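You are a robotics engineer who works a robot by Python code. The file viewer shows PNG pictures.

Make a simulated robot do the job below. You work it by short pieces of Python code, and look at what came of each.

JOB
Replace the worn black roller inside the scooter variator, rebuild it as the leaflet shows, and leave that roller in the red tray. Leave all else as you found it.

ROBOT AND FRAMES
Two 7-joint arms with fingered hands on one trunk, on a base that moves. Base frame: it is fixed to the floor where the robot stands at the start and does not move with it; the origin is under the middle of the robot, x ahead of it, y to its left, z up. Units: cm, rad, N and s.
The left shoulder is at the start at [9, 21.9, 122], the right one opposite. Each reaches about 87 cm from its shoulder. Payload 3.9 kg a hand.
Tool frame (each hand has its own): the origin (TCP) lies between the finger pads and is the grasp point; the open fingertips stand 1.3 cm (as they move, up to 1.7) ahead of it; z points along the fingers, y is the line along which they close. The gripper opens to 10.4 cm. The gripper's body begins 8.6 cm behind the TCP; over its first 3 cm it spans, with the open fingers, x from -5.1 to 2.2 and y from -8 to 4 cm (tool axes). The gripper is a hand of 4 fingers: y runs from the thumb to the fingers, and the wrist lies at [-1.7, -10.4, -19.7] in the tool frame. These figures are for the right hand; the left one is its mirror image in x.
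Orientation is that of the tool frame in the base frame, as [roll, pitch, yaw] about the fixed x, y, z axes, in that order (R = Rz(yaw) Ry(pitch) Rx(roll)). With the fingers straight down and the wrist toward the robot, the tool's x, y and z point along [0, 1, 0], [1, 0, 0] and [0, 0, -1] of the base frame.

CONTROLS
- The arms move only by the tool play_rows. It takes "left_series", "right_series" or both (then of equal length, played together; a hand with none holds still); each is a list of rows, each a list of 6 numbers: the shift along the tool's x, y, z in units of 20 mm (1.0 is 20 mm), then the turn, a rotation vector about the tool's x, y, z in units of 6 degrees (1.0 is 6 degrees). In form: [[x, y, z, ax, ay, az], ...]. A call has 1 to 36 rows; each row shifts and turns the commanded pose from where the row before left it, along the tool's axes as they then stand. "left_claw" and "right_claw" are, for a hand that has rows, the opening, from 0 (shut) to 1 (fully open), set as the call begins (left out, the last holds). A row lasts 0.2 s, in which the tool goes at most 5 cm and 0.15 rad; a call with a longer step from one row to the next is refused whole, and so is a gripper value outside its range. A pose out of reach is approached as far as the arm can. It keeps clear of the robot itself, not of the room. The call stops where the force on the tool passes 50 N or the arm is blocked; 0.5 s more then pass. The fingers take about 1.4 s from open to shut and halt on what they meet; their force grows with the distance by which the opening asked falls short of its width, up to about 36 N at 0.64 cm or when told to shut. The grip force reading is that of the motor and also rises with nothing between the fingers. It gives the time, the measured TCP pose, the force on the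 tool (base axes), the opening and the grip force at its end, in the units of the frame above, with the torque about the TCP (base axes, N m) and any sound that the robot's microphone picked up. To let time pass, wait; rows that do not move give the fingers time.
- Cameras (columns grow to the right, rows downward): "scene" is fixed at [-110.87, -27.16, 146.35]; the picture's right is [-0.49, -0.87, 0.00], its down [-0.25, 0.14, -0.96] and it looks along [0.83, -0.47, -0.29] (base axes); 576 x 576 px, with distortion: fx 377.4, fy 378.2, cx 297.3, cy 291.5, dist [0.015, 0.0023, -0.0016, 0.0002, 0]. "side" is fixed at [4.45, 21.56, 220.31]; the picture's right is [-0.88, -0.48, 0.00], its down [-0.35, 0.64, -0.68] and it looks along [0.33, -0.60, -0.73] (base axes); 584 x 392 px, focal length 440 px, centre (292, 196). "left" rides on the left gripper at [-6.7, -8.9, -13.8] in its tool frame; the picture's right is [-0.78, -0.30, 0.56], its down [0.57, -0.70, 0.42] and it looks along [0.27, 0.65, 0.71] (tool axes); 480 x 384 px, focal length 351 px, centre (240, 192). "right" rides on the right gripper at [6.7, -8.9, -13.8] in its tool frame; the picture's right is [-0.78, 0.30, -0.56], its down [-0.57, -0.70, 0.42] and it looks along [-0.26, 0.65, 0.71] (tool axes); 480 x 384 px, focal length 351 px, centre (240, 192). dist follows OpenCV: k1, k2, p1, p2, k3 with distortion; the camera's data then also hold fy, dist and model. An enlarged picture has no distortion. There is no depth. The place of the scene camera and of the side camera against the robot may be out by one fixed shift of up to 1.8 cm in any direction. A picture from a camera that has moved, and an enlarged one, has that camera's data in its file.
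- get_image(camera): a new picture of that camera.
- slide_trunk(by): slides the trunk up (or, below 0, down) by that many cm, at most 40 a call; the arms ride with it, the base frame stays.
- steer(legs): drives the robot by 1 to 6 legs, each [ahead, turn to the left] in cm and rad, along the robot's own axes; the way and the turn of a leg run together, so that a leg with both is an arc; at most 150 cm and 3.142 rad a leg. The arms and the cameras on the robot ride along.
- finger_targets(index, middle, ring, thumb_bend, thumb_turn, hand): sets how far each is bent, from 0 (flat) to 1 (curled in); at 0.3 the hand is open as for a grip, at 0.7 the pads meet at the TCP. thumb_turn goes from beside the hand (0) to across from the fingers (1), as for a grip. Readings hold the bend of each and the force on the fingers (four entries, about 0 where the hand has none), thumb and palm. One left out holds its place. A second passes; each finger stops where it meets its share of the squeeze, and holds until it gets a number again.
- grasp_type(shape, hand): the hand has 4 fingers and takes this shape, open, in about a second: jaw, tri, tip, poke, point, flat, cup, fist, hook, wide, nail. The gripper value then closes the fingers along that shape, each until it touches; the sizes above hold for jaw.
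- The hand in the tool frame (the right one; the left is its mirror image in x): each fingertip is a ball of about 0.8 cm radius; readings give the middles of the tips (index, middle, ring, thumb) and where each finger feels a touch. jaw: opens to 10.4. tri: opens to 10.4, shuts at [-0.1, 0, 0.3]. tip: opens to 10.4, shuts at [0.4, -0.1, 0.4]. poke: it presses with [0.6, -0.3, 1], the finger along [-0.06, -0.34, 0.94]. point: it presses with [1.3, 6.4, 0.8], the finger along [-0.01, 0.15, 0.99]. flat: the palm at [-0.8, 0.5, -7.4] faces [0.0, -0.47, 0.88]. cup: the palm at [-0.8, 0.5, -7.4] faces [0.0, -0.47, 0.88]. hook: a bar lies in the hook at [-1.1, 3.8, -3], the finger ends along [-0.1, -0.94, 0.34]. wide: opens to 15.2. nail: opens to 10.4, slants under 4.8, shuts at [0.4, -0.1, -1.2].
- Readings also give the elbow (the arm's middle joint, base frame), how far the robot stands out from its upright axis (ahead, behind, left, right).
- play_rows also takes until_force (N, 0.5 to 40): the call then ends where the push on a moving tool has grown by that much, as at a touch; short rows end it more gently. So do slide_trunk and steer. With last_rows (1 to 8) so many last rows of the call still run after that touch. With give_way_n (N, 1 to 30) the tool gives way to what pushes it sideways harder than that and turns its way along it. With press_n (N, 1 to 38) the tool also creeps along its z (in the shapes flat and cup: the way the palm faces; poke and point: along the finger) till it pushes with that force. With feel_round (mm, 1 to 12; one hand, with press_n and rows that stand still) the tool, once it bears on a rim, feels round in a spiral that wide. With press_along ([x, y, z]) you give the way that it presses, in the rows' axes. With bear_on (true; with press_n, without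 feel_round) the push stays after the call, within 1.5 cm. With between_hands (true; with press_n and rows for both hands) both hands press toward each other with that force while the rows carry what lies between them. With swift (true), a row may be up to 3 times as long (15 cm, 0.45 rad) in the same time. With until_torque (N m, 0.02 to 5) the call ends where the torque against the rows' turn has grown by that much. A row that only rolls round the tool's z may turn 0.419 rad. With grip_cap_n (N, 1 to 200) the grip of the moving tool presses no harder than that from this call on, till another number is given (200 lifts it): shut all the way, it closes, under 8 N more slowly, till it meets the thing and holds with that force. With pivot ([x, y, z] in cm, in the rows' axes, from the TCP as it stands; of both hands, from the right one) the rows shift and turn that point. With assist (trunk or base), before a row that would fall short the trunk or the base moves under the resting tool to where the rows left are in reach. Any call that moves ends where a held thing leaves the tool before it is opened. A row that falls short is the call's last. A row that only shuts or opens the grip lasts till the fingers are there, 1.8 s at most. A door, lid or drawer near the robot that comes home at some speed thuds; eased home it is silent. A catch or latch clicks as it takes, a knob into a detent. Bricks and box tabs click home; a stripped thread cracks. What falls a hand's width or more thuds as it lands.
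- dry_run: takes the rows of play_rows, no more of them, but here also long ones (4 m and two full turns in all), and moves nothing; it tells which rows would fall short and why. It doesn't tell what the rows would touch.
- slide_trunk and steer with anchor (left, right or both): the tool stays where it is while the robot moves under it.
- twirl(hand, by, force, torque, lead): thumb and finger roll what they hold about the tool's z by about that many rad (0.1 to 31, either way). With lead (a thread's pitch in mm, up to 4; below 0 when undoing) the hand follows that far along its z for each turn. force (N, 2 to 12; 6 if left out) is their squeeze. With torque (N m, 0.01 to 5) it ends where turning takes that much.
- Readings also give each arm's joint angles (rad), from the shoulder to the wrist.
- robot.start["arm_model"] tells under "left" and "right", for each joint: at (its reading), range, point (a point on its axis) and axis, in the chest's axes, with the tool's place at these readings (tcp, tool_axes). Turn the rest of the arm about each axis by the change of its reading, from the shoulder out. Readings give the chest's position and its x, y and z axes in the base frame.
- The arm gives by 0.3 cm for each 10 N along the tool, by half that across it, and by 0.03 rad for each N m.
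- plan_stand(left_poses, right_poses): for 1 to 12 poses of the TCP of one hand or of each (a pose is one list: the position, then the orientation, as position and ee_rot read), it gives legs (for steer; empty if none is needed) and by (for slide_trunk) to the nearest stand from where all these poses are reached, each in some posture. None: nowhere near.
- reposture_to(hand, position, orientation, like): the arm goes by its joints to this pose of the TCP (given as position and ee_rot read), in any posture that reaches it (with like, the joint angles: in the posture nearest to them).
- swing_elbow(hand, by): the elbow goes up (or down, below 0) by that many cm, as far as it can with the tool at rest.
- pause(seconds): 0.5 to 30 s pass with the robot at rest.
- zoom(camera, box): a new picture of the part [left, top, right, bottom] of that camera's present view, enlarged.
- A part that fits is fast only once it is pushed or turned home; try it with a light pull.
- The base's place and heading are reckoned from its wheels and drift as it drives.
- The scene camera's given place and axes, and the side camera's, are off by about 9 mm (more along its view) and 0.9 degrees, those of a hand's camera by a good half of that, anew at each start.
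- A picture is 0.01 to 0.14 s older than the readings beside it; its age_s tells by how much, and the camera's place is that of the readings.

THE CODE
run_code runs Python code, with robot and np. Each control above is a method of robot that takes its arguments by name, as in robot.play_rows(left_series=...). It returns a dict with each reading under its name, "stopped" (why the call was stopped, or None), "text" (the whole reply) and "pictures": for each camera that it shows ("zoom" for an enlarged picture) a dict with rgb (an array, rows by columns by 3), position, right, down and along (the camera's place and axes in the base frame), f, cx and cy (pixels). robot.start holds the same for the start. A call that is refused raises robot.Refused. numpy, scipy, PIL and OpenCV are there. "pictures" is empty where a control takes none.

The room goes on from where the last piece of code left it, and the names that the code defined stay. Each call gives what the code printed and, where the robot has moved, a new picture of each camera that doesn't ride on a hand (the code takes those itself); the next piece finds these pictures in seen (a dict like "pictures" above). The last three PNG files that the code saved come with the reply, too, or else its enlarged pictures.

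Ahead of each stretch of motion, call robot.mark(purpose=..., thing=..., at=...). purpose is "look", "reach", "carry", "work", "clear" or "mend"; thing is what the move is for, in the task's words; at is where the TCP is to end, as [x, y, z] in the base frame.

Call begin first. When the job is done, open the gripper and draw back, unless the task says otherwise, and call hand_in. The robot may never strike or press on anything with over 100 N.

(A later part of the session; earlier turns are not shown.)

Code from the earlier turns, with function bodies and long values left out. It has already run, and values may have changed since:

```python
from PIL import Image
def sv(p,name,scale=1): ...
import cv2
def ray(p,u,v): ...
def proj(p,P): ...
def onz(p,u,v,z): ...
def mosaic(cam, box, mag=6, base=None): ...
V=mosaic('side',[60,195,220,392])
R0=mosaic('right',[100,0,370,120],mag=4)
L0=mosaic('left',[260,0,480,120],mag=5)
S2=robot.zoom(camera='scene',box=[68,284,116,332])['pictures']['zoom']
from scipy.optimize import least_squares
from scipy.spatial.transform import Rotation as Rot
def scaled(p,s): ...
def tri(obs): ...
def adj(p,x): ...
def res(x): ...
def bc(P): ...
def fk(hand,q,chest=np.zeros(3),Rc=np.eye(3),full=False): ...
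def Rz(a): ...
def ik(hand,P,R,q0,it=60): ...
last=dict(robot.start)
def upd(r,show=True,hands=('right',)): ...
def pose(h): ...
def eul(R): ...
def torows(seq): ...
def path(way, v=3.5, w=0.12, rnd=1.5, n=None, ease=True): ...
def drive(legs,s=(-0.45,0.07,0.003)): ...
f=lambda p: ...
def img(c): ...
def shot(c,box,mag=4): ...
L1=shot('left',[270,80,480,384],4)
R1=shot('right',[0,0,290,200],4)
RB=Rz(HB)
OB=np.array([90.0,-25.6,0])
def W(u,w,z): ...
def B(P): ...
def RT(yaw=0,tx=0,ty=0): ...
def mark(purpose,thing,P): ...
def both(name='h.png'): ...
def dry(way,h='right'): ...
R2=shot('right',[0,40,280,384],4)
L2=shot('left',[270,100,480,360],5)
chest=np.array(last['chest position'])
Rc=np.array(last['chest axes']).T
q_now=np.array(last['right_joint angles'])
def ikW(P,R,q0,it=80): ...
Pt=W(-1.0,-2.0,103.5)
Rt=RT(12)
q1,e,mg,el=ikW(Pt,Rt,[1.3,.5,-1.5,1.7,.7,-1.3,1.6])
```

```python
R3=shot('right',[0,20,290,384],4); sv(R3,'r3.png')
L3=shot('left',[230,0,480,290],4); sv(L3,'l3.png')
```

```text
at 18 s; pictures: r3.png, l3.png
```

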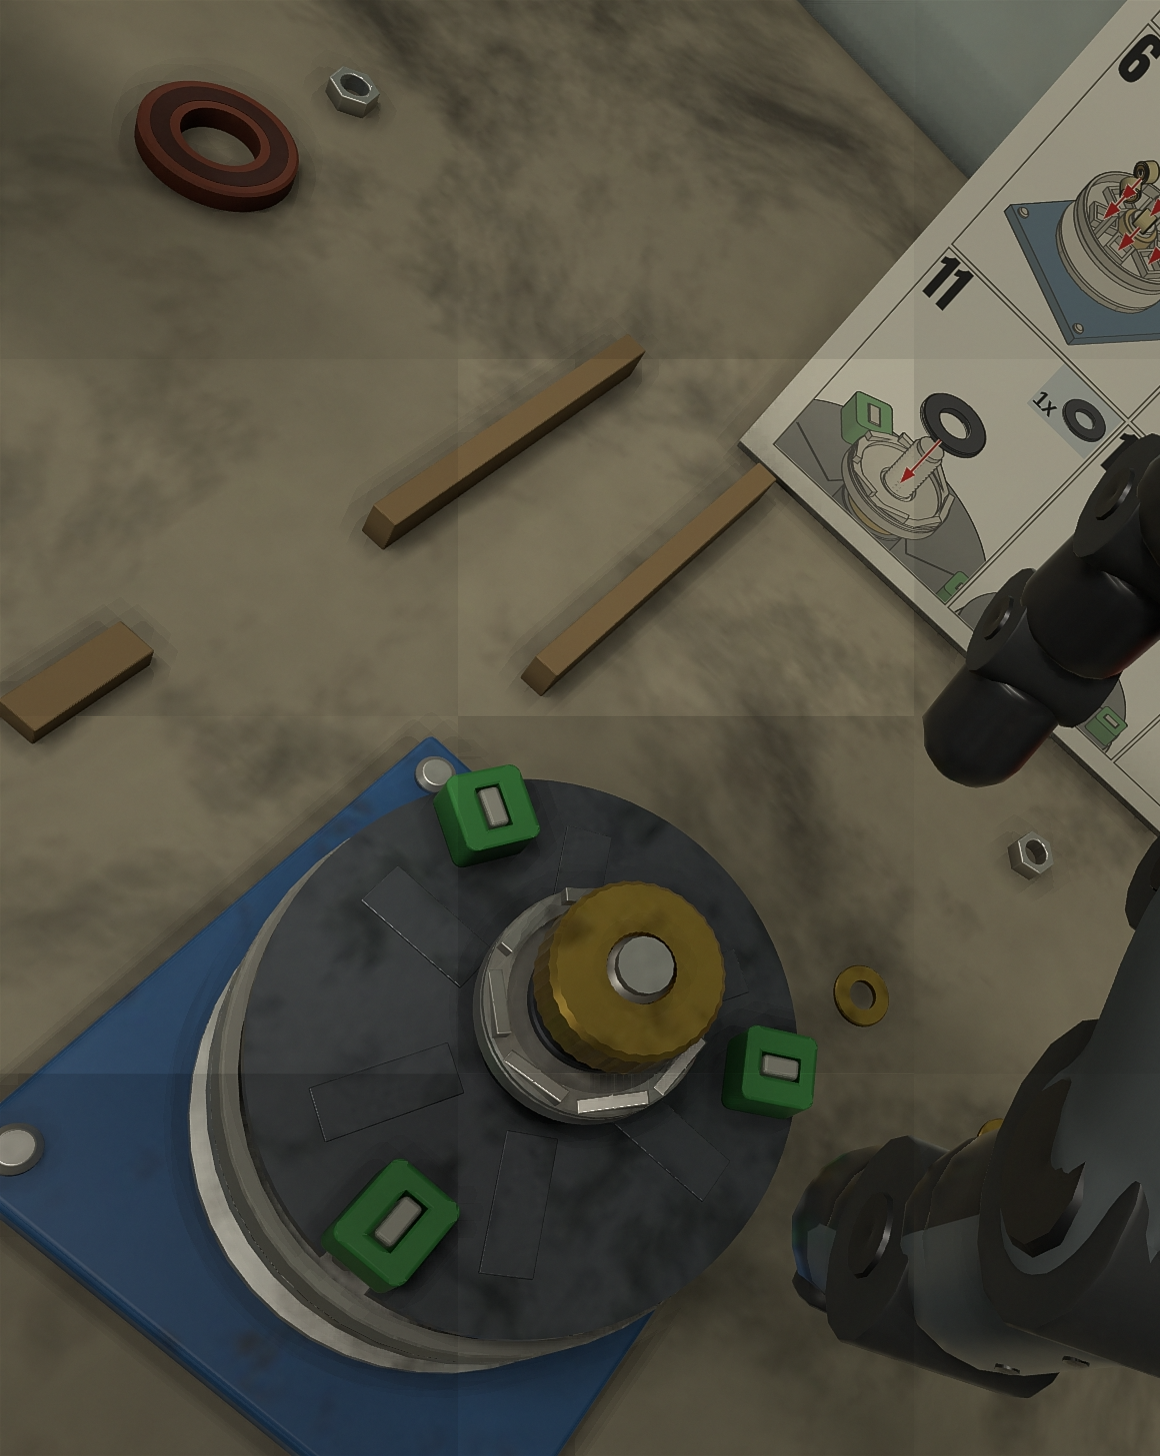

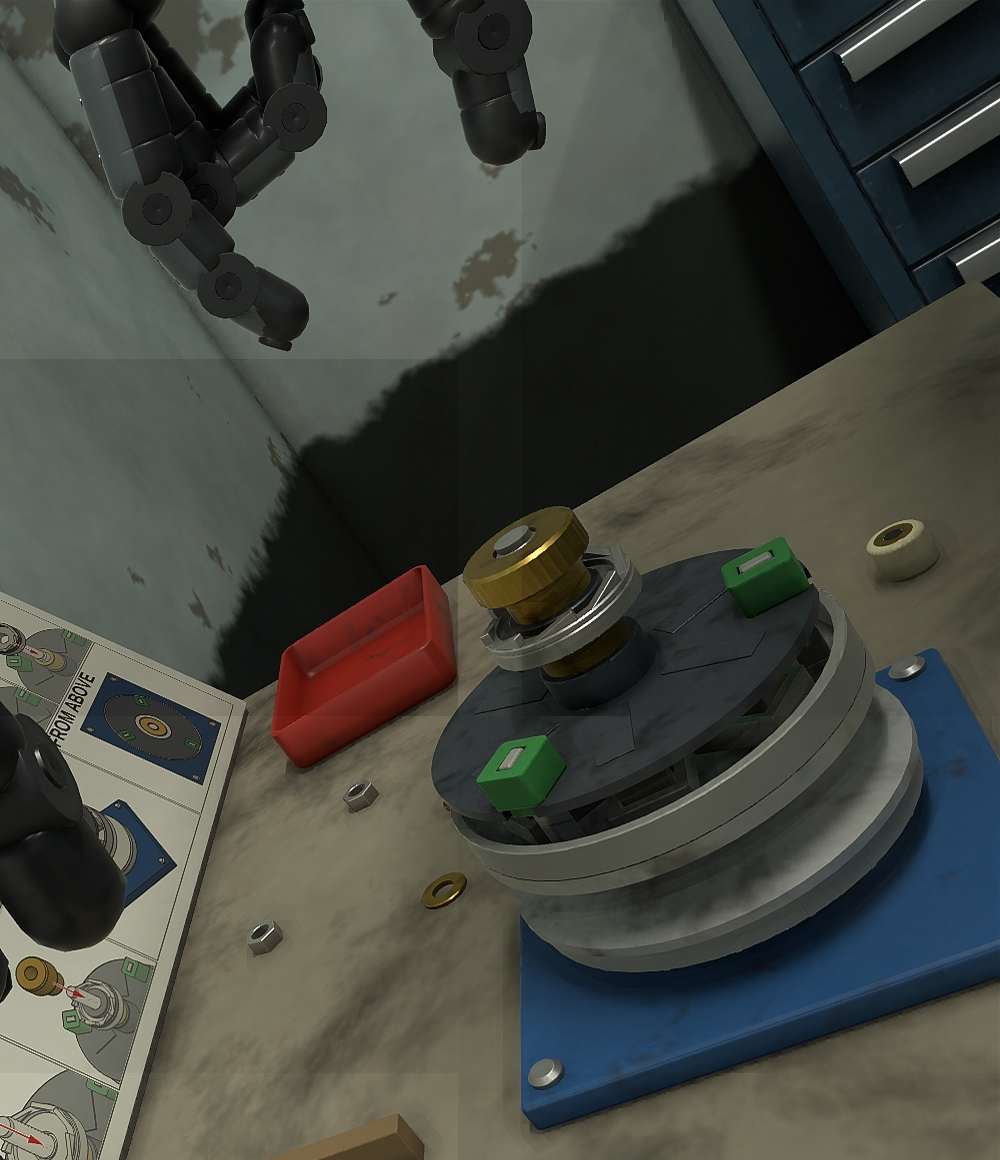

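```python
for P,k in((R0,'right'),(L0,'left')):
    P['hand']=k;P['tool']=(np.array(robot.start[k+'_position']),Rot.from_euler('xyz',robot.start[k+'_ee_rot']).as_matrix())
PICS=dict(L1=L1,R1=R1,R2=R2,L2=L2,R3=R3,L3=L3,R0=R0,L0=L0,V=V,S2=scaled(S2,1.5))
OLD={'R0','L0'}
OBS=dict(top=dict(L1=(698,433),R2=(387,666),L2=(440,174),R3=(645,964),L3=(512,539),V=(454,437),S2=(349,150)),
A=dict(L1=(703,958),R3=(14,1148),V=(574,644),R0=(354,127),L0=(942,137),S2=(301,661)),
B=dict(R2=(341,1266),L2=(933,333),L3=(906,665),V=(631,468),R0=(622,258),S2=(737,538)),
C=dict(L1=(430,582),L2=(481,840),R3=(434,772),L3=(545,1072),V=(373,630),L0=(570,111),S2=(83,572)),
g1=dict(R2=(171,972),L2=(744,203),R3=(398,1220),L3=(755,562),V=(549,481),S2=(456,309)),
g2=dict(L1=(501,534),R2=(210,540),L2=(439,448),R3=(493,806),L3=(511,758),V=(410,532),S2=(180,303)),
g3=dict(L1=(818,336),R2=(578,768),R3=(780,1067),V=(454,411),S2=(474,233)),
W3=dict(L1=(739,248),R1=(231,125),R2=(686,709),L2=(355,612),R3=(861,995),L3=(444,889),V=(378,447)),
W2=dict(R1=(418,281),R2=(853,838),V=(420,365),R0=(700,106),S2=(693,402)),
W1=dict(R1=(592,447),V=(472,283),R0=(803,181)),
W0=dict(L1=(473,1060),V=(538,750),R0=(179,60),L0=(803,339),S2=(53,765)),
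N1=dict(L1=(624,50),R1=(455,50),R2=(850,545),L2=(126,664),R3=(1035,852),L3=(261,932)),
N2=dict(R1=(616,271),R2=(1007,766),L2=(246,489),L3=(357,791)),
roller=dict(R1=(28,677),L2=(918,168),L3=(894,533),V=(687,358),R0=(779,354)))
# fingertips: (seen in, tool pose of picture, tool point, pixel, sigma)
TIPS=[('L3','R3',[.9,3.29,.49],(280,312),3),('L3','R3',[-.01,-3.45,.33],(497,134),3),('R3','R3',[.9,3.29,.49],(977,732),4)]
def cam_of(P,mount,dp=np.zeros(6),odo=None):
    q=dict(P)
    if 'hand' in P:
        Pt,Rt=P['tool'];m=mount[P['hand']]
        Rm=Rt@Rot.from_rotvec(m[3:]).as_matrix()@Rt.T
        pos=P['position']+Rt@m[:3]
        Rd=Rot.from_rotvec(dp[3:]).as_matrix()
        pos=Pt+dp[:3]+Rd@(pos-Pt);Rm=Rd@Rm
        if odo is not None:
            Ro=Rz(np.degrees(odo[2]));pos=OB+Ro@(pos-OB)+[odo[0],odo[1],0];Rm=Ro@Rm
    else:
        Rm=Rot.from_rotvec(dp[3:]).as_matrix();pos=P['position']+dp[:3]
    q['position']=pos
    for k in('right','down','along'):q[k]=Rm@P[k]
    return q
def BA(show=True):
    global MOUNT,PTS,DP,CAM
    pn=list(PICS);names=list(OBS)
    x0=np.concatenate([np.zeros(15+6*len(pn))]+[tri([(PICS[c],uv) for c,uv in OBS[k].items()])[0] for k in names])
    def unpack(x):
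        mount=dict(right=x[:6],left=x[6:12]);odo=x[12:15];dp={n_:x[15+6*i:21+6*i] for i,n_ in enumerate(pn)}
        o=15+6*len(pn);return mount,odo,dp,{k:x[o+3*i:o+3*i+3] for i,k in enumerate(names)}
    def res(x,rep=False):
        mount,odo,dp,pt=unpack(x);r=[]
        for m in mount.values(): r+=list(m/np.array([.4]*3+[.007]*3))
        r+=list(odo/[1.5,1.5,.02])
        cs={}
        for n_ in pn:
            r+=list(dp[n_]/(np.array([.06]*3+[.0012]*3) if 'hand' in PICS[n_] else np.array([1.5]*3+[.02]*3)))
            cs[n_]=cam_of(PICS[n_],mount,dp[n_],odo if n_ in OLD else None)
        for k in names:
            for c,uv in OBS[k].items():
                e=proj(cs[c],pt[k])-uv;r+=list(e/1.0)
                if rep and np.abs(e).max()>1.8:print('res',k,c,np.round(e,1))
        for c,tp,X,uv,sg in TIPS:
            Pt,Rt=PICS[tp]['tool'];Xw=Pt+dp[tp][:3]+Rot.from_rotvec(dp[tp][3:]).as_matrix()@Rt@X
            e=proj(cs[c],Xw)-uv;r+=list(e/sg)
            if rep:print('tip',c,np.round(e,1))
        return cs if rep else np.array(r)
    s=least_squares(res,x0,loss='soft_l1',f_scale=2);MOUNT,odo,DP,PTS=unpack(s.x);CAM=res(s.x,True)
    cov=np.linalg.inv(s.jac.T@s.jac);sd=np.sqrt(np.diag(cov))
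    print('cost',s.cost,'odo',np.round(odo,3));print({k:np.round(v,4) for k,v in MOUNT.items()},np.round(sd[:12],3))
    if show:
        for i,k in enumerate(names):print(k,np.round(B(PTS[k]),2),np.round(sd[15+6*len(pn)+3*i:][:3],2))
        for n_ in pn:print(n_,np.round(DP[n_],3))
BA()
```

```text
res g1 S2 [-0.1  2.6]
res g3 V [0.3 2.8]
res g3 S2 [-2.1 -0. ]
tip L3 [-1.   4.2]
tip L3 [ 6.2 -5.3]
tip R3 [-0.  -1.8]
cost 46.80728915276639 odo [-0.438  0.093  0.013]
{'right': array([-0.132 ,  0.212 ,  0.3122,  0.0012,  0.0045,  0.0037]), 'left': array([ 0.3376,  0.6114,  0.2534, -0.0068, -0.0054, -0.0096])} [0.077 0.062 0.075 0.002 0.002 0.003 0.1   0.092 0.117 0.002 0.002 0.003]
top [3.200e-01 9.000e-02 9.481e+01] [0.05 0.06 0.08]
A [-5.63  5.9  83.22] [0.06 0.07 0.09]
B [-5.51 -5.89 83.29] [0.06 0.07 0.08]
C [ 6.15  6.05 83.23] [0.06 0.07 0.09]
g1 [-4.180e+00  3.000e-02  9.107e+01] [0.05 0.06 0.08]
g2 [ 2.51  4.   91.06] [0.05 0.06 0.08]
g3 [ 2.58 -3.8  91.09] [0.06 0.06 0.09]
W3 [10.63 -6.68 82.21] [0.07 0.07 0.1 ]
W2 [ 10.09 -12.84  82.24] [0.08 0.08 0.1 ]
W1 [  8.9  -19.33  82.24] [0.1  0.09 0.12]
W0 [-5.19 12.04 82.17] [0.07 0.08 0.09]
N1 [18.84 -8.66 82.68] [0.09 0.08 0.11]
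N2 [ 15.24 -16.58  82.65] [0.09 0.08 0.11]
roller [ -6.85 -13.93  83.48] [0.06 0.07 0.09]
L1 [-0.024  0.019 -0.026 -0.001  0.001  0.001]
R1 [-0.098 -0.012 -0.097 -0.001  0.001  0.   ]
R2 [ 0.05  -0.068  0.003 -0.    -0.     0.   ]
L2 [ 0.024  0.03   0.003 -0.001 -0.     0.   ]
R3 [ 0.088  0.098  0.112  0.002 -0.001 -0.001]
L3 [-0.041 -0.051  0.035  0.    -0.001 -0.001]
R0 [-0.002 -0.003 -0.01   0.     0.     0.   ]
L0 [ 0.002  0.003 -0.008  0.     0.    -0.   ]
V [ 0.01  -1.613 -1.442 -0.003  0.004  0.021]
S2 [-1.748 -2.474  0.207 -0.009 -0.008  0.012]
at 18 s; pictures: none, as the robot has not moved
```

```python
OB=np.r_[PTS['top'][:2],0];HB=25.8;RB=Rz(HB)
print(OB,{k:np.round(B(v),2).tolist() for k,v in PTS.items()})
def view(P,c,half,px=800,gain=1.5):
    pos=P['position'];a=c-pos;D=np.linalg.norm(a);a/=D
    r=np.cross(a,[0,0,1.]);r/=np.linalg.norm(r);d=np.cross(a,r)
    Q=dict(position=pos,right=r,down=d,along=a,f=D*px/2/half,cx=px/2,cy=px/2)
    K=lambda p:np.array([[p['f'],0,p['cx']],[0,p['f'],p['cy']],[0,0,1]])@np.array([p['right'],p['down'],p['along']])
    im=cv2.warpPerspective(P['rgb'],K(Q)@np.linalg.inv(K(P)),(px,px),flags=cv2.INTER_CUBIC)
    Q['rgb']=(255*(im/255.)**(1/gain)).astype(np.uint8);return Q
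def circ(Q,c,r,col=(255,0,0),n=48,R=np.eye(3)):
    a=np.linspace(0,2*np.pi,n,endpoint=False)
    for p in proj(Q,c+(np.c_[np.cos(a),np.sin(a),0*a]*r)@R.T): cv2.circle(Q['rgb'],(int(p[0]*16),int(p[1]*16)),18,col,-1,cv2.LINE_AA,4)
def dot(Q,X,col=(0,255,255),s=6):
    p=proj(Q,X);cv2.drawMarker(Q['rgb'],(int(round(p[0])),int(round(p[1]))),col,cv2.MARKER_CROSS,2*s,1)
def save(name,*Qs): Image.fromarray(np.hstack([q['rgb'] for q in Qs])).save(name)
def meas_ring(Q,uL,uR,vmid=None,near=None,c=None):
    pass
def zoomat(h,c,half):
    b=img(h);uv=proj(b,c);D=(c-b['position'])@b['along'];s=half*b['f']/D*1.45
    H_,W_=b['rgb'].shape[:2];w=min(max(2*s*W_/H_,W_/6),W_);hh=w*H_/W_
    x0=np.clip(uv[0]-w/2,0,W_-w);y0=np.clip(uv[1]-hh/2,0,H_-hh)
    return robot.zoom(camera=h,box=[x0,y0,x0+w,y0+hh])['pictures']['zoom']
L4=shot('left',[320,110,440,220],6);L4c=cam_of(L4,MOUNT,DP['L3'])
Q=view(L4c,W(0,0,92.5),3,1000)
for z in np.arange(90,95.1,.5):
    p=proj(Q,W(0,0,z));cv2.line(Q['rgb'],(int(p[0])-8,int(p[1])),(int(p[0])+8,int(p[1])),(255,0,0),1);cv2.putText(Q['rgb'],f'{z}',(int(p[0])+10,int(p[1])+4),0,.4,(255,0,0),1)
save('q.png',Q);print(Q['f'],B(Q['position']))
```

```text
[ 90.24974788 -25.37854035   0.        ] {'top': [0.0, 0.0, 94.81], 'A': [-5.89, 5.86, 83.22], 'B': [-5.89, -5.92, 83.29], 'C': [5.89, 5.89, 83.23], 'g1': [-4.5, -0.02, 91.07], 'g2': [2.23, 3.88, 91.06], 'g3': [2.21, -3.91, 91.09], 'W3': [10.24, -6.88, 82.21], 'W2': [9.63, -13.04, 82.24], 'W1': [8.38, -19.52, 82.24], 'W0': [-5.38, 12.01, 82.17], 'N1': [18.43, -8.95, 82.68], 'N2': [14.75, -16.83, 82.65], 'roller': [-7.32, -13.95, 83.48]}
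6650.021167032705 [ -7.4887384   36.35505285 107.13724919]
at 18 s; pictures: q.png
```

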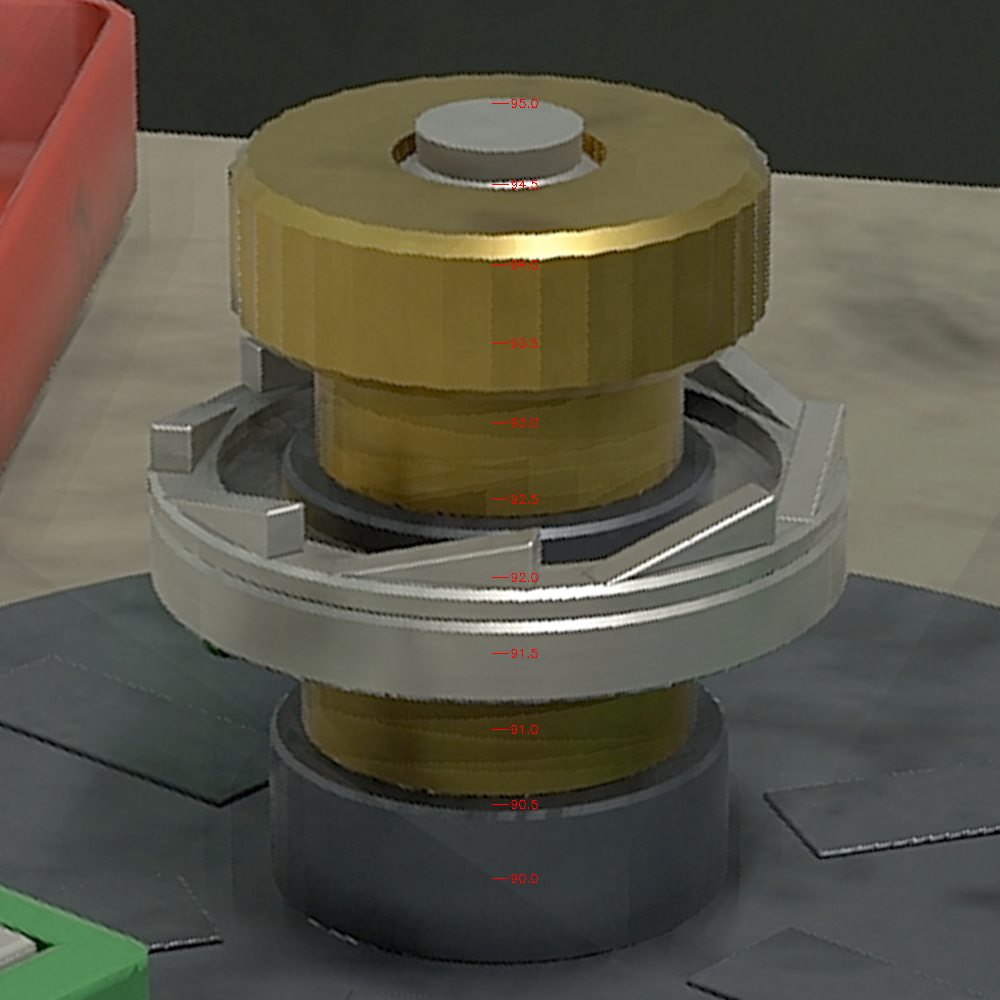

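```python
CMD=[Pt.copy(),Rt.copy()]
def go(way,claw=None,v=3.5,w=0.12,rnd=1.5,n=None,ease=True,pre=0,post=0,show=True,**kw):
    global CMD
    seq=path([tuple(CMD)]+list(way),v,w,rnd,n,ease)
    rows=[[0.]*6]*pre+torows(seq)+[[0.]*6]*post
    if claw is not None: kw['right_claw']=float(claw)
    r=robot.play_rows(right_series=rows,**kw);upd(r,False)
    P,R=pose('right')
    if r['stopped'] or 'press_n' in kw or 'give_way_n' in kw: CMD=[P,R]
    else: CMD=[seq[-1][0],seq[-1][1]]
    if show: rep(r)
    return r
def rep(r=None):
    r=r or last;P,R=pose('right');ft=np.array(last['right_fingertips']);mid=(ft[0]+ft[3])/2
    print('t',r['time'],'stop:',r.get('stopped'),'| TCP',np.round(B(P),2),'cmd',np.round(B(CMD[0]),2),'dR',np.round(Rot.from_matrix(R@CMD[1].T).as_rotvec()@RB,3),'| pinch',np.round(B(P+R@mid),2),'F',np.round(np.array(last['right_contact_force'])@RB,1),'M',last['right_moment'],'w',last['right_grip_width'],'g',last['right_grasp_force'],last['right_finger forces'],'tips',ft[[0,3]].tolist())
    extra=[l for l in r['text'].split('\n') if not l.startswith(('left_','right_','time','trunk','robot x','stands','chest'))]
    if extra:print('  ',extra)
def hold(n=1,claw=None,**kw):
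    if claw is not None: kw['right_claw']=float(claw)
    r=robot.play_rows(right_series=[[0.]*6]*n,**kw);upd(r,False);rep(r);return r
def at(u,w,z,R,off): return (W(u,w,z)-R@np.array(off),R)
# left camera: fixed reference
LREF=cam_of(img('left')|dict(hand='left',tool=pose('left')),MOUNT,DP['L3'])
def zoomL(c,half):
    uv=proj(LREF,c);D=(c-LREF['position'])@LREF['along'];s=half*LREF['f']/D*1.45
    w=min(max(2*s*1.25,80),480);hh=w*.8
    x0=np.clip(uv[0]-w/2,0,480-w);y0=np.clip(uv[1]-hh/2,0,384-hh)
    z=robot.zoom(camera='left',box=[x0,y0,x0+w,y0+hh])['pictures']['zoom']
    for k in('position','right','down','along'):z[k]=LREF[k]
    return z
def vL(c,half=3,px=700): return view(zoomL(c,half),c,half,px)
def vR(c,half=3,px=700):
    z=zoomat('right',c,half);z['hand']='right';z['tool']=pose('right')
    return view(cam_of(z,MOUNT),c,half,px)
Rn=RT(4);OFFN=[.4,-.05,.4]
mark('reach','brass nut of the variator',at(0,0,94.25,Rn,OFFN)[0])
go([at(0,0,97.5,Rn,OFFN),at(0,0,94.25,Rn,OFFN)],v=2.5)
a=vL(W(0,0,94),4.5);b=vR(W(0,0,94),4.5)
for q in(a,b):
    circ(q,W(0,0,94.7),1.5);P,R=pose('right')
    for i in(0,3):dot(q,P+R@last['right_fingertips'][i])
save('q.png',a,b)
```

```text
t 19.6 stop: None | TCP [ 0.18 -0.42 94.58] cmd [ 8.000e-02 -4.000e-01  9.465e+01] dR [ 0.    -0.001  0.   ] | pinch [7.000e-02 1.000e-02 9.417e+01] F [-0.3 -0.1  0.2] M [0.02, 0.01, -0.01] w 5.02 g 0.0 [0.1, 0.0, 0.1, 0.1, 0.1, 0.0] tips [[0.9, 3.29, 0.49], [-0.01, -3.45, 0.33]]
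   ["right joints allow a turn about the tool's z of: [1.745, -4.014]"]
at 20 s; pictures: scene, side, q.png
```

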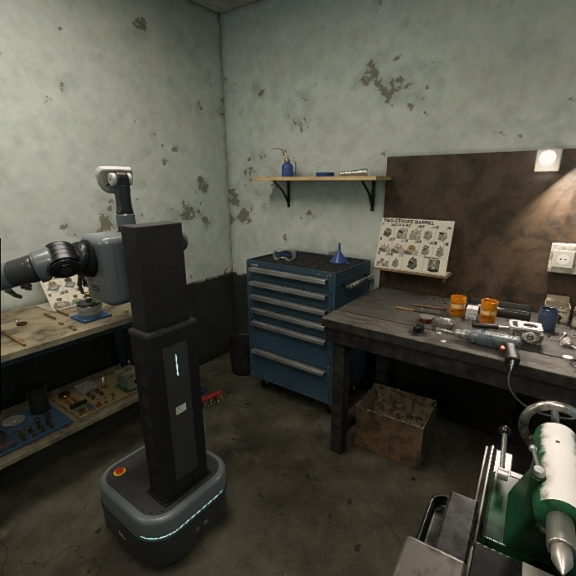

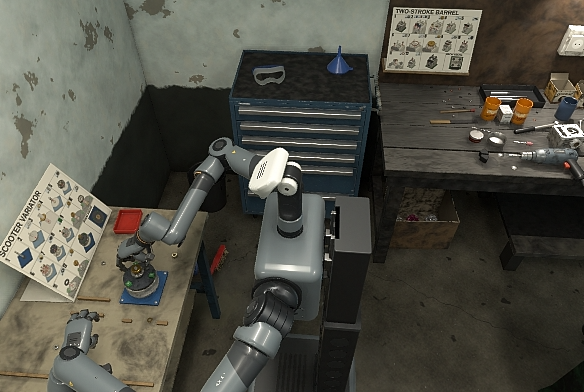

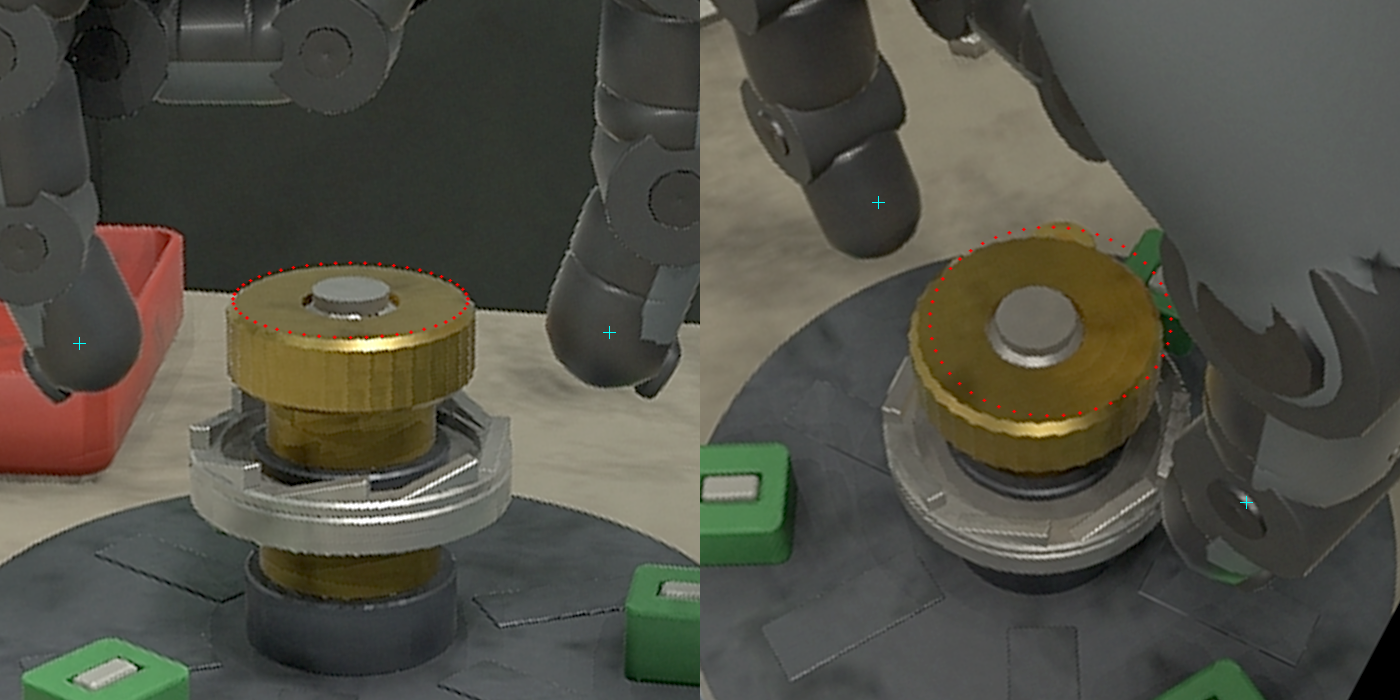

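```python
np.set_printoptions(suppress=True,linewidth=160)
def intool(P,T=None):
    Pt,Rt=T or P['tool'];return np.round(Rt.T@(P['position']-Pt),3),np.round(Rt.T@P['along'],4),np.round(Rt.T@P['right'],4)
for k in('R0','R1','R2','R3','L0','L1','L2','L3'):print(k,intool(PICS[k]))
g=robot.get_image(camera='right');print(g.keys());print(intool(g['pictures']['right'],pose('right')))
z=zoomat('right',W(0,0,94),4.5);print(intool(z,pose('right')))
```

```text
R0 (array([  6.577,  -8.84 , -13.801]), array([-0.2651,  0.6466,  0.7152]), array([-0.7771,  0.2959, -0.5555]))
R1 (array([  6.708,  -8.861, -13.965]), array([-0.2648,  0.648 ,  0.7141]), array([-0.7766,  0.2957, -0.5563]))
R2 (array([  6.762,  -9.024, -13.725]), array([-0.2656,  0.647 ,  0.7147]), array([-0.7758,  0.2967, -0.5568]))
R3 (array([  6.62 ,  -8.981, -13.725]), array([-0.265 ,  0.6468,  0.7152]), array([-0.776 ,  0.2972, -0.5563]))
L0 (array([ -6.856,  -8.81 , -13.721]), array([0.2651, 0.6485, 0.7136]), array([-0.7755, -0.2962,  0.5575]))
L1 (array([ -6.745,  -8.922, -13.805]), array([0.2635, 0.6494, 0.7133]), array([-0.7755, -0.2972,  0.557 ]))
L2 (array([ -6.714,  -8.867, -13.728]), array([0.2644, 0.6478, 0.7145]), array([-0.7754, -0.2978,  0.5569]))
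L3 (array([ -6.717,  -8.907, -13.771]), array([0.2656, 0.6484, 0.7135]), array([-0.7761, -0.2954,  0.5573]))
dict_keys(['stopped', 'text', 'taken', 'pictures'])
(array([  6.771,  -8.975, -13.685]), array([-0.2642,  0.6492,  0.7133]), array([-0.7758,  0.2963, -0.557 ]))
(array([  6.771,  -8.975, -13.685]), array([-0.2642,  0.6492,  0.7133]), array([-0.7758,  0.2963, -0.557 ]))
at 20 s; pictures: 160_zoom.png
```

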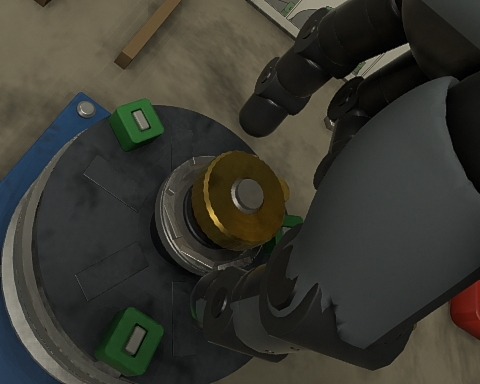

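```python
print(L2['position']-L3['position'],L2['tool'][0]-L3['tool'][0])
def nomcam(h):
    s=1 if h=='right' else -1
    a=np.array([-.2649*s,.6480,.7142]);r=np.array([-.7760,.2965*s,-.5567*s]);a/=np.linalg.norm(a);r-=a*(a@r);r/=np.linalg.norm(r)
    return np.array([6.71*s,-8.9,-13.78]),np.array([r,np.cross(a,r),a]).T
def fuse(P,cmd=None):
    c,Rc_=nomcam(P['hand']);Pt,Rt=P['tool']
    R2_=Rot.from_matrix(np.array([P['right'],P['down'],P['along']]).T@Rc_.T).as_matrix()
    Rs=[Rt,R2_]+([cmd[1]] if cmd is not None else [])
    Rm=Rot.from_matrix(Rs).mean().as_matrix()
    Ps=[Pt,P['position']-R2_@c]+([cmd[0]] if cmd is not None else [])
    P['est']=(np.mean(Ps,0),Rm);return Ps
for k,P in PICS.items():
    if 'hand' in P:
        Ps=fuse(P);print(k,np.round(Ps[0]-Ps[1],2))
def cam_of(P,mount,dp=np.zeros(6),odo=None):
    q=dict(P)
    if 'hand' not in P: return adj(P,dp)
    if 'est' not in P: fuse(P)
    Pt,Rt=P['est'];m=mount[P['hand']];c,Rc_=nomcam(P['hand'])
    Pt=Pt+dp[:3];Rt=Rot.from_rotvec(dp[3:]).as_matrix()@Rt
    if odo is not None:
        Ro=Rz(np.degrees(odo[2]));Pt=OB+Ro@(Pt-OB)+[odo[0],odo[1],0];Rt=Ro@Rt
    q['position']=Pt+Rt@(c+m[:3]);A=Rt@Rot.from_rotvec(m[3:]).as_matrix()@Rc_
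    q['right'],q['down'],q['along']=A.T;q['T']=(Pt,Rt);return q
R4=shot('right',[40,70,320,384],4);print(np.round([B(p) for p in fuse(R4,CMD)],2));sv(R4,'r4.png')
L5=shot('left',[290,90,440,220],6);sv(L5,'l5.png')
```

```text
[-0.07 -0.1   0.05] [-0.1  -0.05  0.08]
L1 [-0.03  0.05 -0.03]
R1 [-0.03 -0.02 -0.18]
R2 [0.15 0.02 0.06]
L2 [-0.03  0.05  0.03]
R3 [0.03 0.14 0.07]
L3 [-0. -0. -0.]
R0 [-0.03  0.13 -0.  ]
L0 [-0.1   0.14  0.05]
[[ 0.18 -0.42 94.58]
 [ 0.13 -0.36 94.5 ]
 [ 0.08 -0.4  94.65]]
at 20 s; pictures: r4.png, l5.png
```

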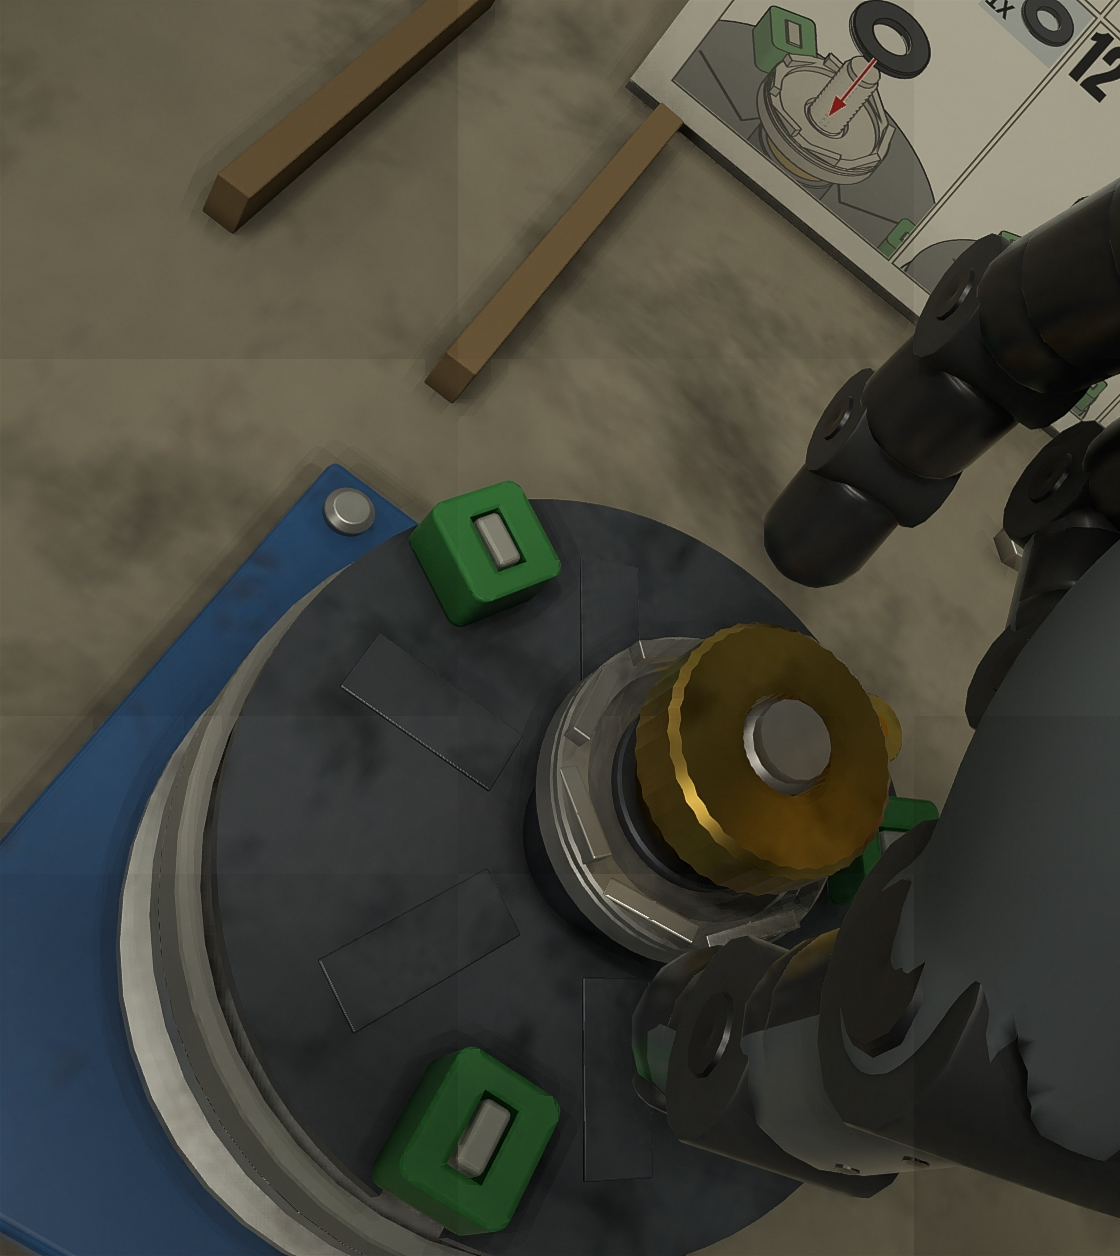

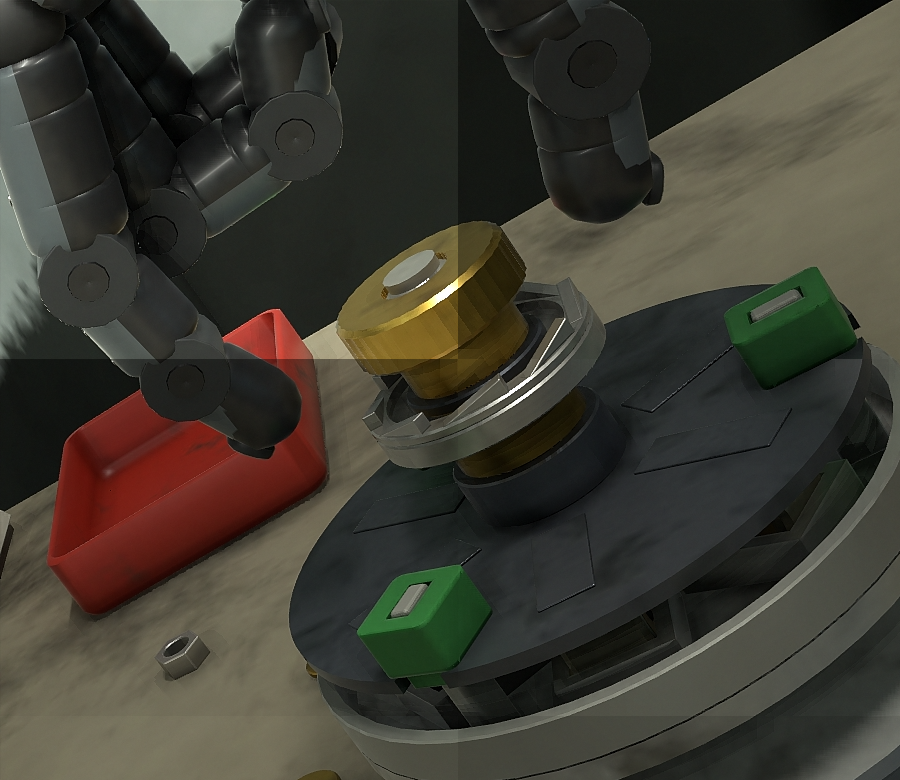

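```python
PICS['R4']=R4;PICS['L5']=L5;fuse(L5)
for k,uv in dict(top=(411,268),g1=(776,303),g2=(408,600),N2=(177,646)).items():OBS[k]['L5']=uv
for k,uv in dict(top=(792,742),g1=(484,1136),g2=(498,539),C=(349,509)).items():OBS[k]['R4']=uv
for k in('V','S2'):
    PICS.pop(k)
    for o in OBS.values():o.pop(k,None)
TIPS=[('L3','R3',[.9,3.29,.49],(280,312),3),('L3','R3',[-.01,-3.45,.33],(494,130),3),('R3','R3',[.9,3.29,.49],(977,732),3),('R4','R4',[.9,3.29,.49],(818,532),3),('L5','R4',[.9,3.29,.49],(259,406),3),('L5','R4',[-.01,-3.45,.33],(597,176),3)]
for P in PICS.values(): P['tool0']=P['tool'];P['tool']=P['est']
BA()
print(B(CAM['R4']['T'][0]),B(CAM['R4']['T'][0]+CAM['R4']['T'][1]@OFFN))
```

```text
tip L3 [-1.7  3.7]
tip L3 [ 7.6 -1.6]
tip R3 [-0.  -0.9]
tip R4 [-1.  -0.9]
tip L5 [-1.4  0.8]
tip L5 [ 2.4 -3.5]
cost 29.617980156535875 odo [-0.487  0.094  0.012]
{'right': array([-0.188 ,  0.0891,  0.2932,  0.0029,  0.0051,  0.0047]), 'left': array([ 0.3086,  0.5465,  0.2328, -0.0056, -0.0053, -0.0091])} [0.059 0.047 0.053 0.002 0.002 0.002 0.09  0.092 0.101 0.002 0.002 0.002]
top [-0.05 -0.01 94.71] [0.04 0.04 0.05]
A [-5.97  5.88 83.06] [0.05 0.06 0.08]
B [-5.96 -5.95 83.12] [0.05 0.06 0.07]
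C [ 5.86  5.91 83.1 ] [0.05 0.05 0.07]
g1 [-4.56 -0.03 90.94] [0.04 0.05 0.05]
g2 [ 2.21  3.89 90.94] [0.04 0.05 0.05]
g3 [ 2.25 -3.96 90.83] [0.11 0.05 0.19]
W3 [10.23 -6.92 82.03] [0.06 0.06 0.08]
W2 [  9.62 -13.11  82.05] [0.07 0.07 0.09]
W1 [  8.34 -19.61  82.06] [0.1  0.08 0.12]
W0 [-5.46 12.05 82.04] [0.07 0.06 0.08]
N1 [18.45 -9.   82.5 ] [0.08 0.07 0.1 ]
N2 [ 14.74 -16.91  82.47] [0.08 0.07 0.1 ]
roller [ -7.39 -14.    83.31] [0.05 0.06 0.07]
L1 [-0.02   0.04  -0.004 -0.001  0.     0.   ]
R1 [-0.048 -0.023 -0.053 -0.001  0.001 -0.   ]
R2 [ 0.026 -0.023 -0.036 -0.    -0.     0.   ]
L2 [ 0.022  0.044 -0.02  -0.001  0.    -0.   ]
R3 [ 0.087  0.128  0.081  0.002 -0.001 -0.   ]
L3 [-0.038 -0.031  0.026  0.    -0.001 -0.001]
R0 [-0.004 -0.026 -0.018 -0.     0.    -0.   ]
L0 [ 0.004  0.026 -0.006  0.    -0.     0.   ]
R4 [ 0.013 -0.038  0.037 -0.     0.     0.   ]
L5 [-0.029 -0.063  0.002  0.     0.     0.   ]
[ 0.12551656 -0.43221958 94.61280291] [ 0.04769596 -0.03666154 94.21283067]
at 20 s; pictures: none, as the robot has not moved
```

```python
OB=np.r_[PTS['top'][:2],0]
LREF=CAM['L5']
def reL(P):
    q=dict(P)
    for k in('position','right','down','along'):q[k]=LREF[k]
    return q
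a0=vL(W(0,0,94),3);b0=vR(W(0,0,94),3)
mark('work','brass nut of the variator',CMD[0]+[0,0,1.8])
r=robot.twirl(hand='right',by=-6.28,force=8,lead=-2.0);upd(r,False);CMD=list(pose('right'));rep(r)
a=vL(W(0,0,94),3);b=vR(W(0,0,94),3)
Image.fromarray(np.vstack([np.hstack([a0['rgb'],b0['rgb']]),np.hstack([a['rgb'],b['rgb']])])).resize((1100,1100),Image.LANCZOS).save('q.png')
```

```text
t 45.9 stop: None | TCP [ 0.12 -0.17 94.93] cmd [ 0.12 -0.17 94.93] dR [0. 0. 0.] | pinch [ 0.25 -0.61 94.6 ] F [ 0.9 -0.1 -0.5] M [-0.02, -0.01, -0.04] w 3.36 g 0.0 [0.0, 0.0, 0.1, 0.0, 0.1, 0.1] tips [[0.99, 2.41, 0.37], [-0.08, -2.61, 0.28]]
   ['fingers rolled: -6.283', 'strokes: 3']
at 46 s; pictures: scene, side, q.png
```

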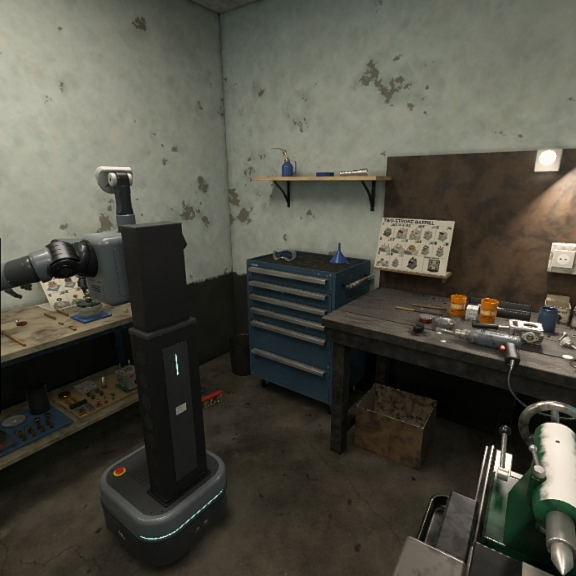

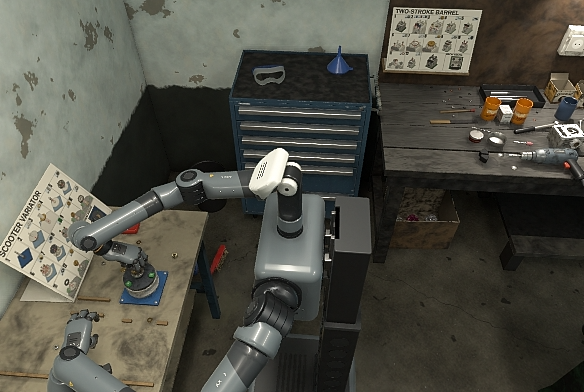

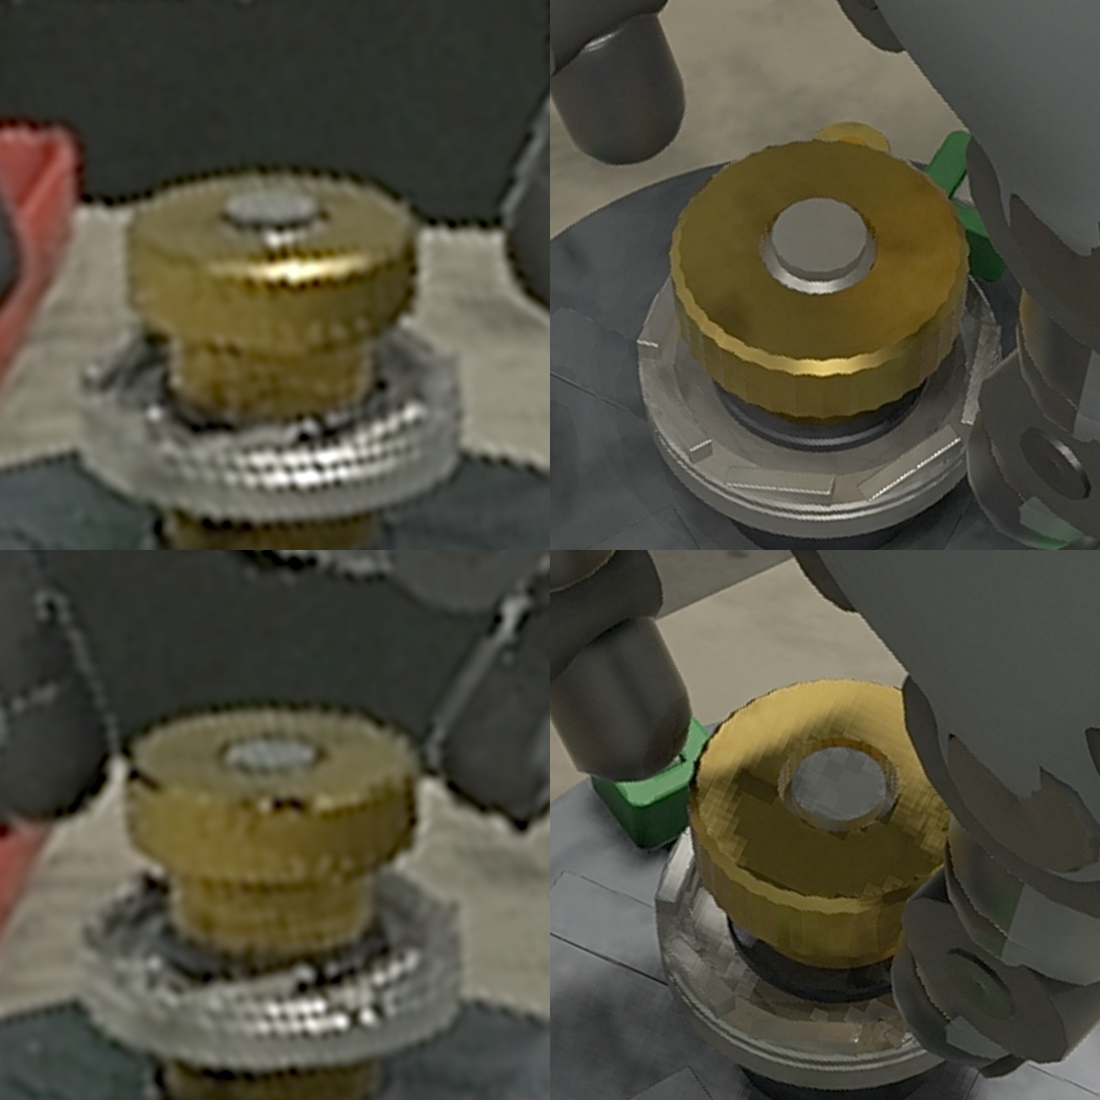

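```python
print(r['text'])
bl=img('left');LREF={k:CAM['L5'][k] for k in('position','right','down','along')}|{k:bl[k] for k in('f','cx','cy')}
P,R=pose('right');print('yaw',np.degrees(np.arctan2(*(RB.T@R[:,1])[[1,0]])),'tilt',RB.T@R[:,2])
chest=np.array(last['chest position']);Rc=np.array(last['chest axes']).T
print(np.round(B(fk('right',last['right_joint angles'],chest,Rc,True)[2]),1))
Q=vL(W(0,0,93.4),3,1000);Q0=view(reL(L5),W(0,0,93.4),3,1000)
for q in(Q,Q0):circ(q,W(0,0,94.6),1.5)
Image.fromarray(np.hstack([Q0['rgb'],Q['rgb']])).resize((1500,750),Image.LANCZOS).save('q.png')
z=robot.zoom(camera='side',box=[0,150,240,330])['pictures']['zoom'];sv(z,'s.png',1.5)
```

```text
time: 45.9
left_position: [81.87, -2.0, 100.29]
left_ee_rot: [2.573, -0.001, 0.738]
left_contact_force: [0.2, 0.1, -0.7]
left_mean force: [-0.16, -0.05, 0.02]
left_moment: [0.01, 0.0, 0.03]
left_grip_width: 3.14
left_grasp_force: 0.0
left_shape: jaw
left_bend: [0.58, 0.58, 0.58, 0.58, 1.0]
left_finger forces: [0.0, 0.1, 0.1, 0.0, 0.0, 0.0]
left_fingertips: [[-0.93, 2.27, 0.41], [1.07, 2.37, 0.41], [3.22, 2.37, 0.01], [-0.02, -2.49, 0.4]]
left_joint angles: [0.661, 1.204, -0.578, 1.621, 2.388, -0.929, -1.178]
left_elbow: [35.94, 7.02, 114.56]
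right_position: [90.39, -25.51, 94.93]
right_ee_rot: [3.138, 0.003, -1.054]
right_contact_force: [0.8, 0.3, -0.5]
right_mean force: [0.43, 0.1, 0.1]
right_moment: [-0.02, -0.01, -0.04]
right_grip_width: 3.36
right_grasp_force: 0.0
right_shape: tip
right_bend: [0.57, 0.93, 0.95, 0.57, 1.0]
right_finger forces: [0.0, 0.0, 0.1, 0.0, 0.1, 0.1]
right_fingertips: [[0.99, 2.41, 0.37], [-1.11, -0.3, -4.67], [-3.02, -0.66, -5.34], [-0.08, -2.61, 0.28]]
right_joint angles: [1.417, 0.358, -1.196, 0.894, 1.885, -2.016, -2.332]
right_elbow: [79.15, -48.12, 118.89]
trunk travel left (down, up): [-66.0, 28.0]
robot x, y, heading: [36.11, -44.46, 0.443]
stands out: [73.7, 24.0, 54.2, 29.8]
chest position: [35.81, -44.58, 120.62]
chest axes: [[0.9051, 0.4253, -0.0002], [-0.4253, 0.9051, -0.0001], [0.0001, 0.0002, 1.0]]
fingers rolled: -6.283
strokes: 3
yaw -176.1891340733944 tilt [-0.00378406  0.00275461 -0.99998905]
[[-50.5  -9.  120.6]
 [-48.6 -15.5 122.3]
 [-40.  -16.4 121.2]
 [-19.7 -15.7 118.8]
 [ -9.9 -10.2 118. ]
 [ 10.4   2.1 114.6]
 [  7.1   1.9 110.2]]
at 46 s; pictures: q.png, s.png
```

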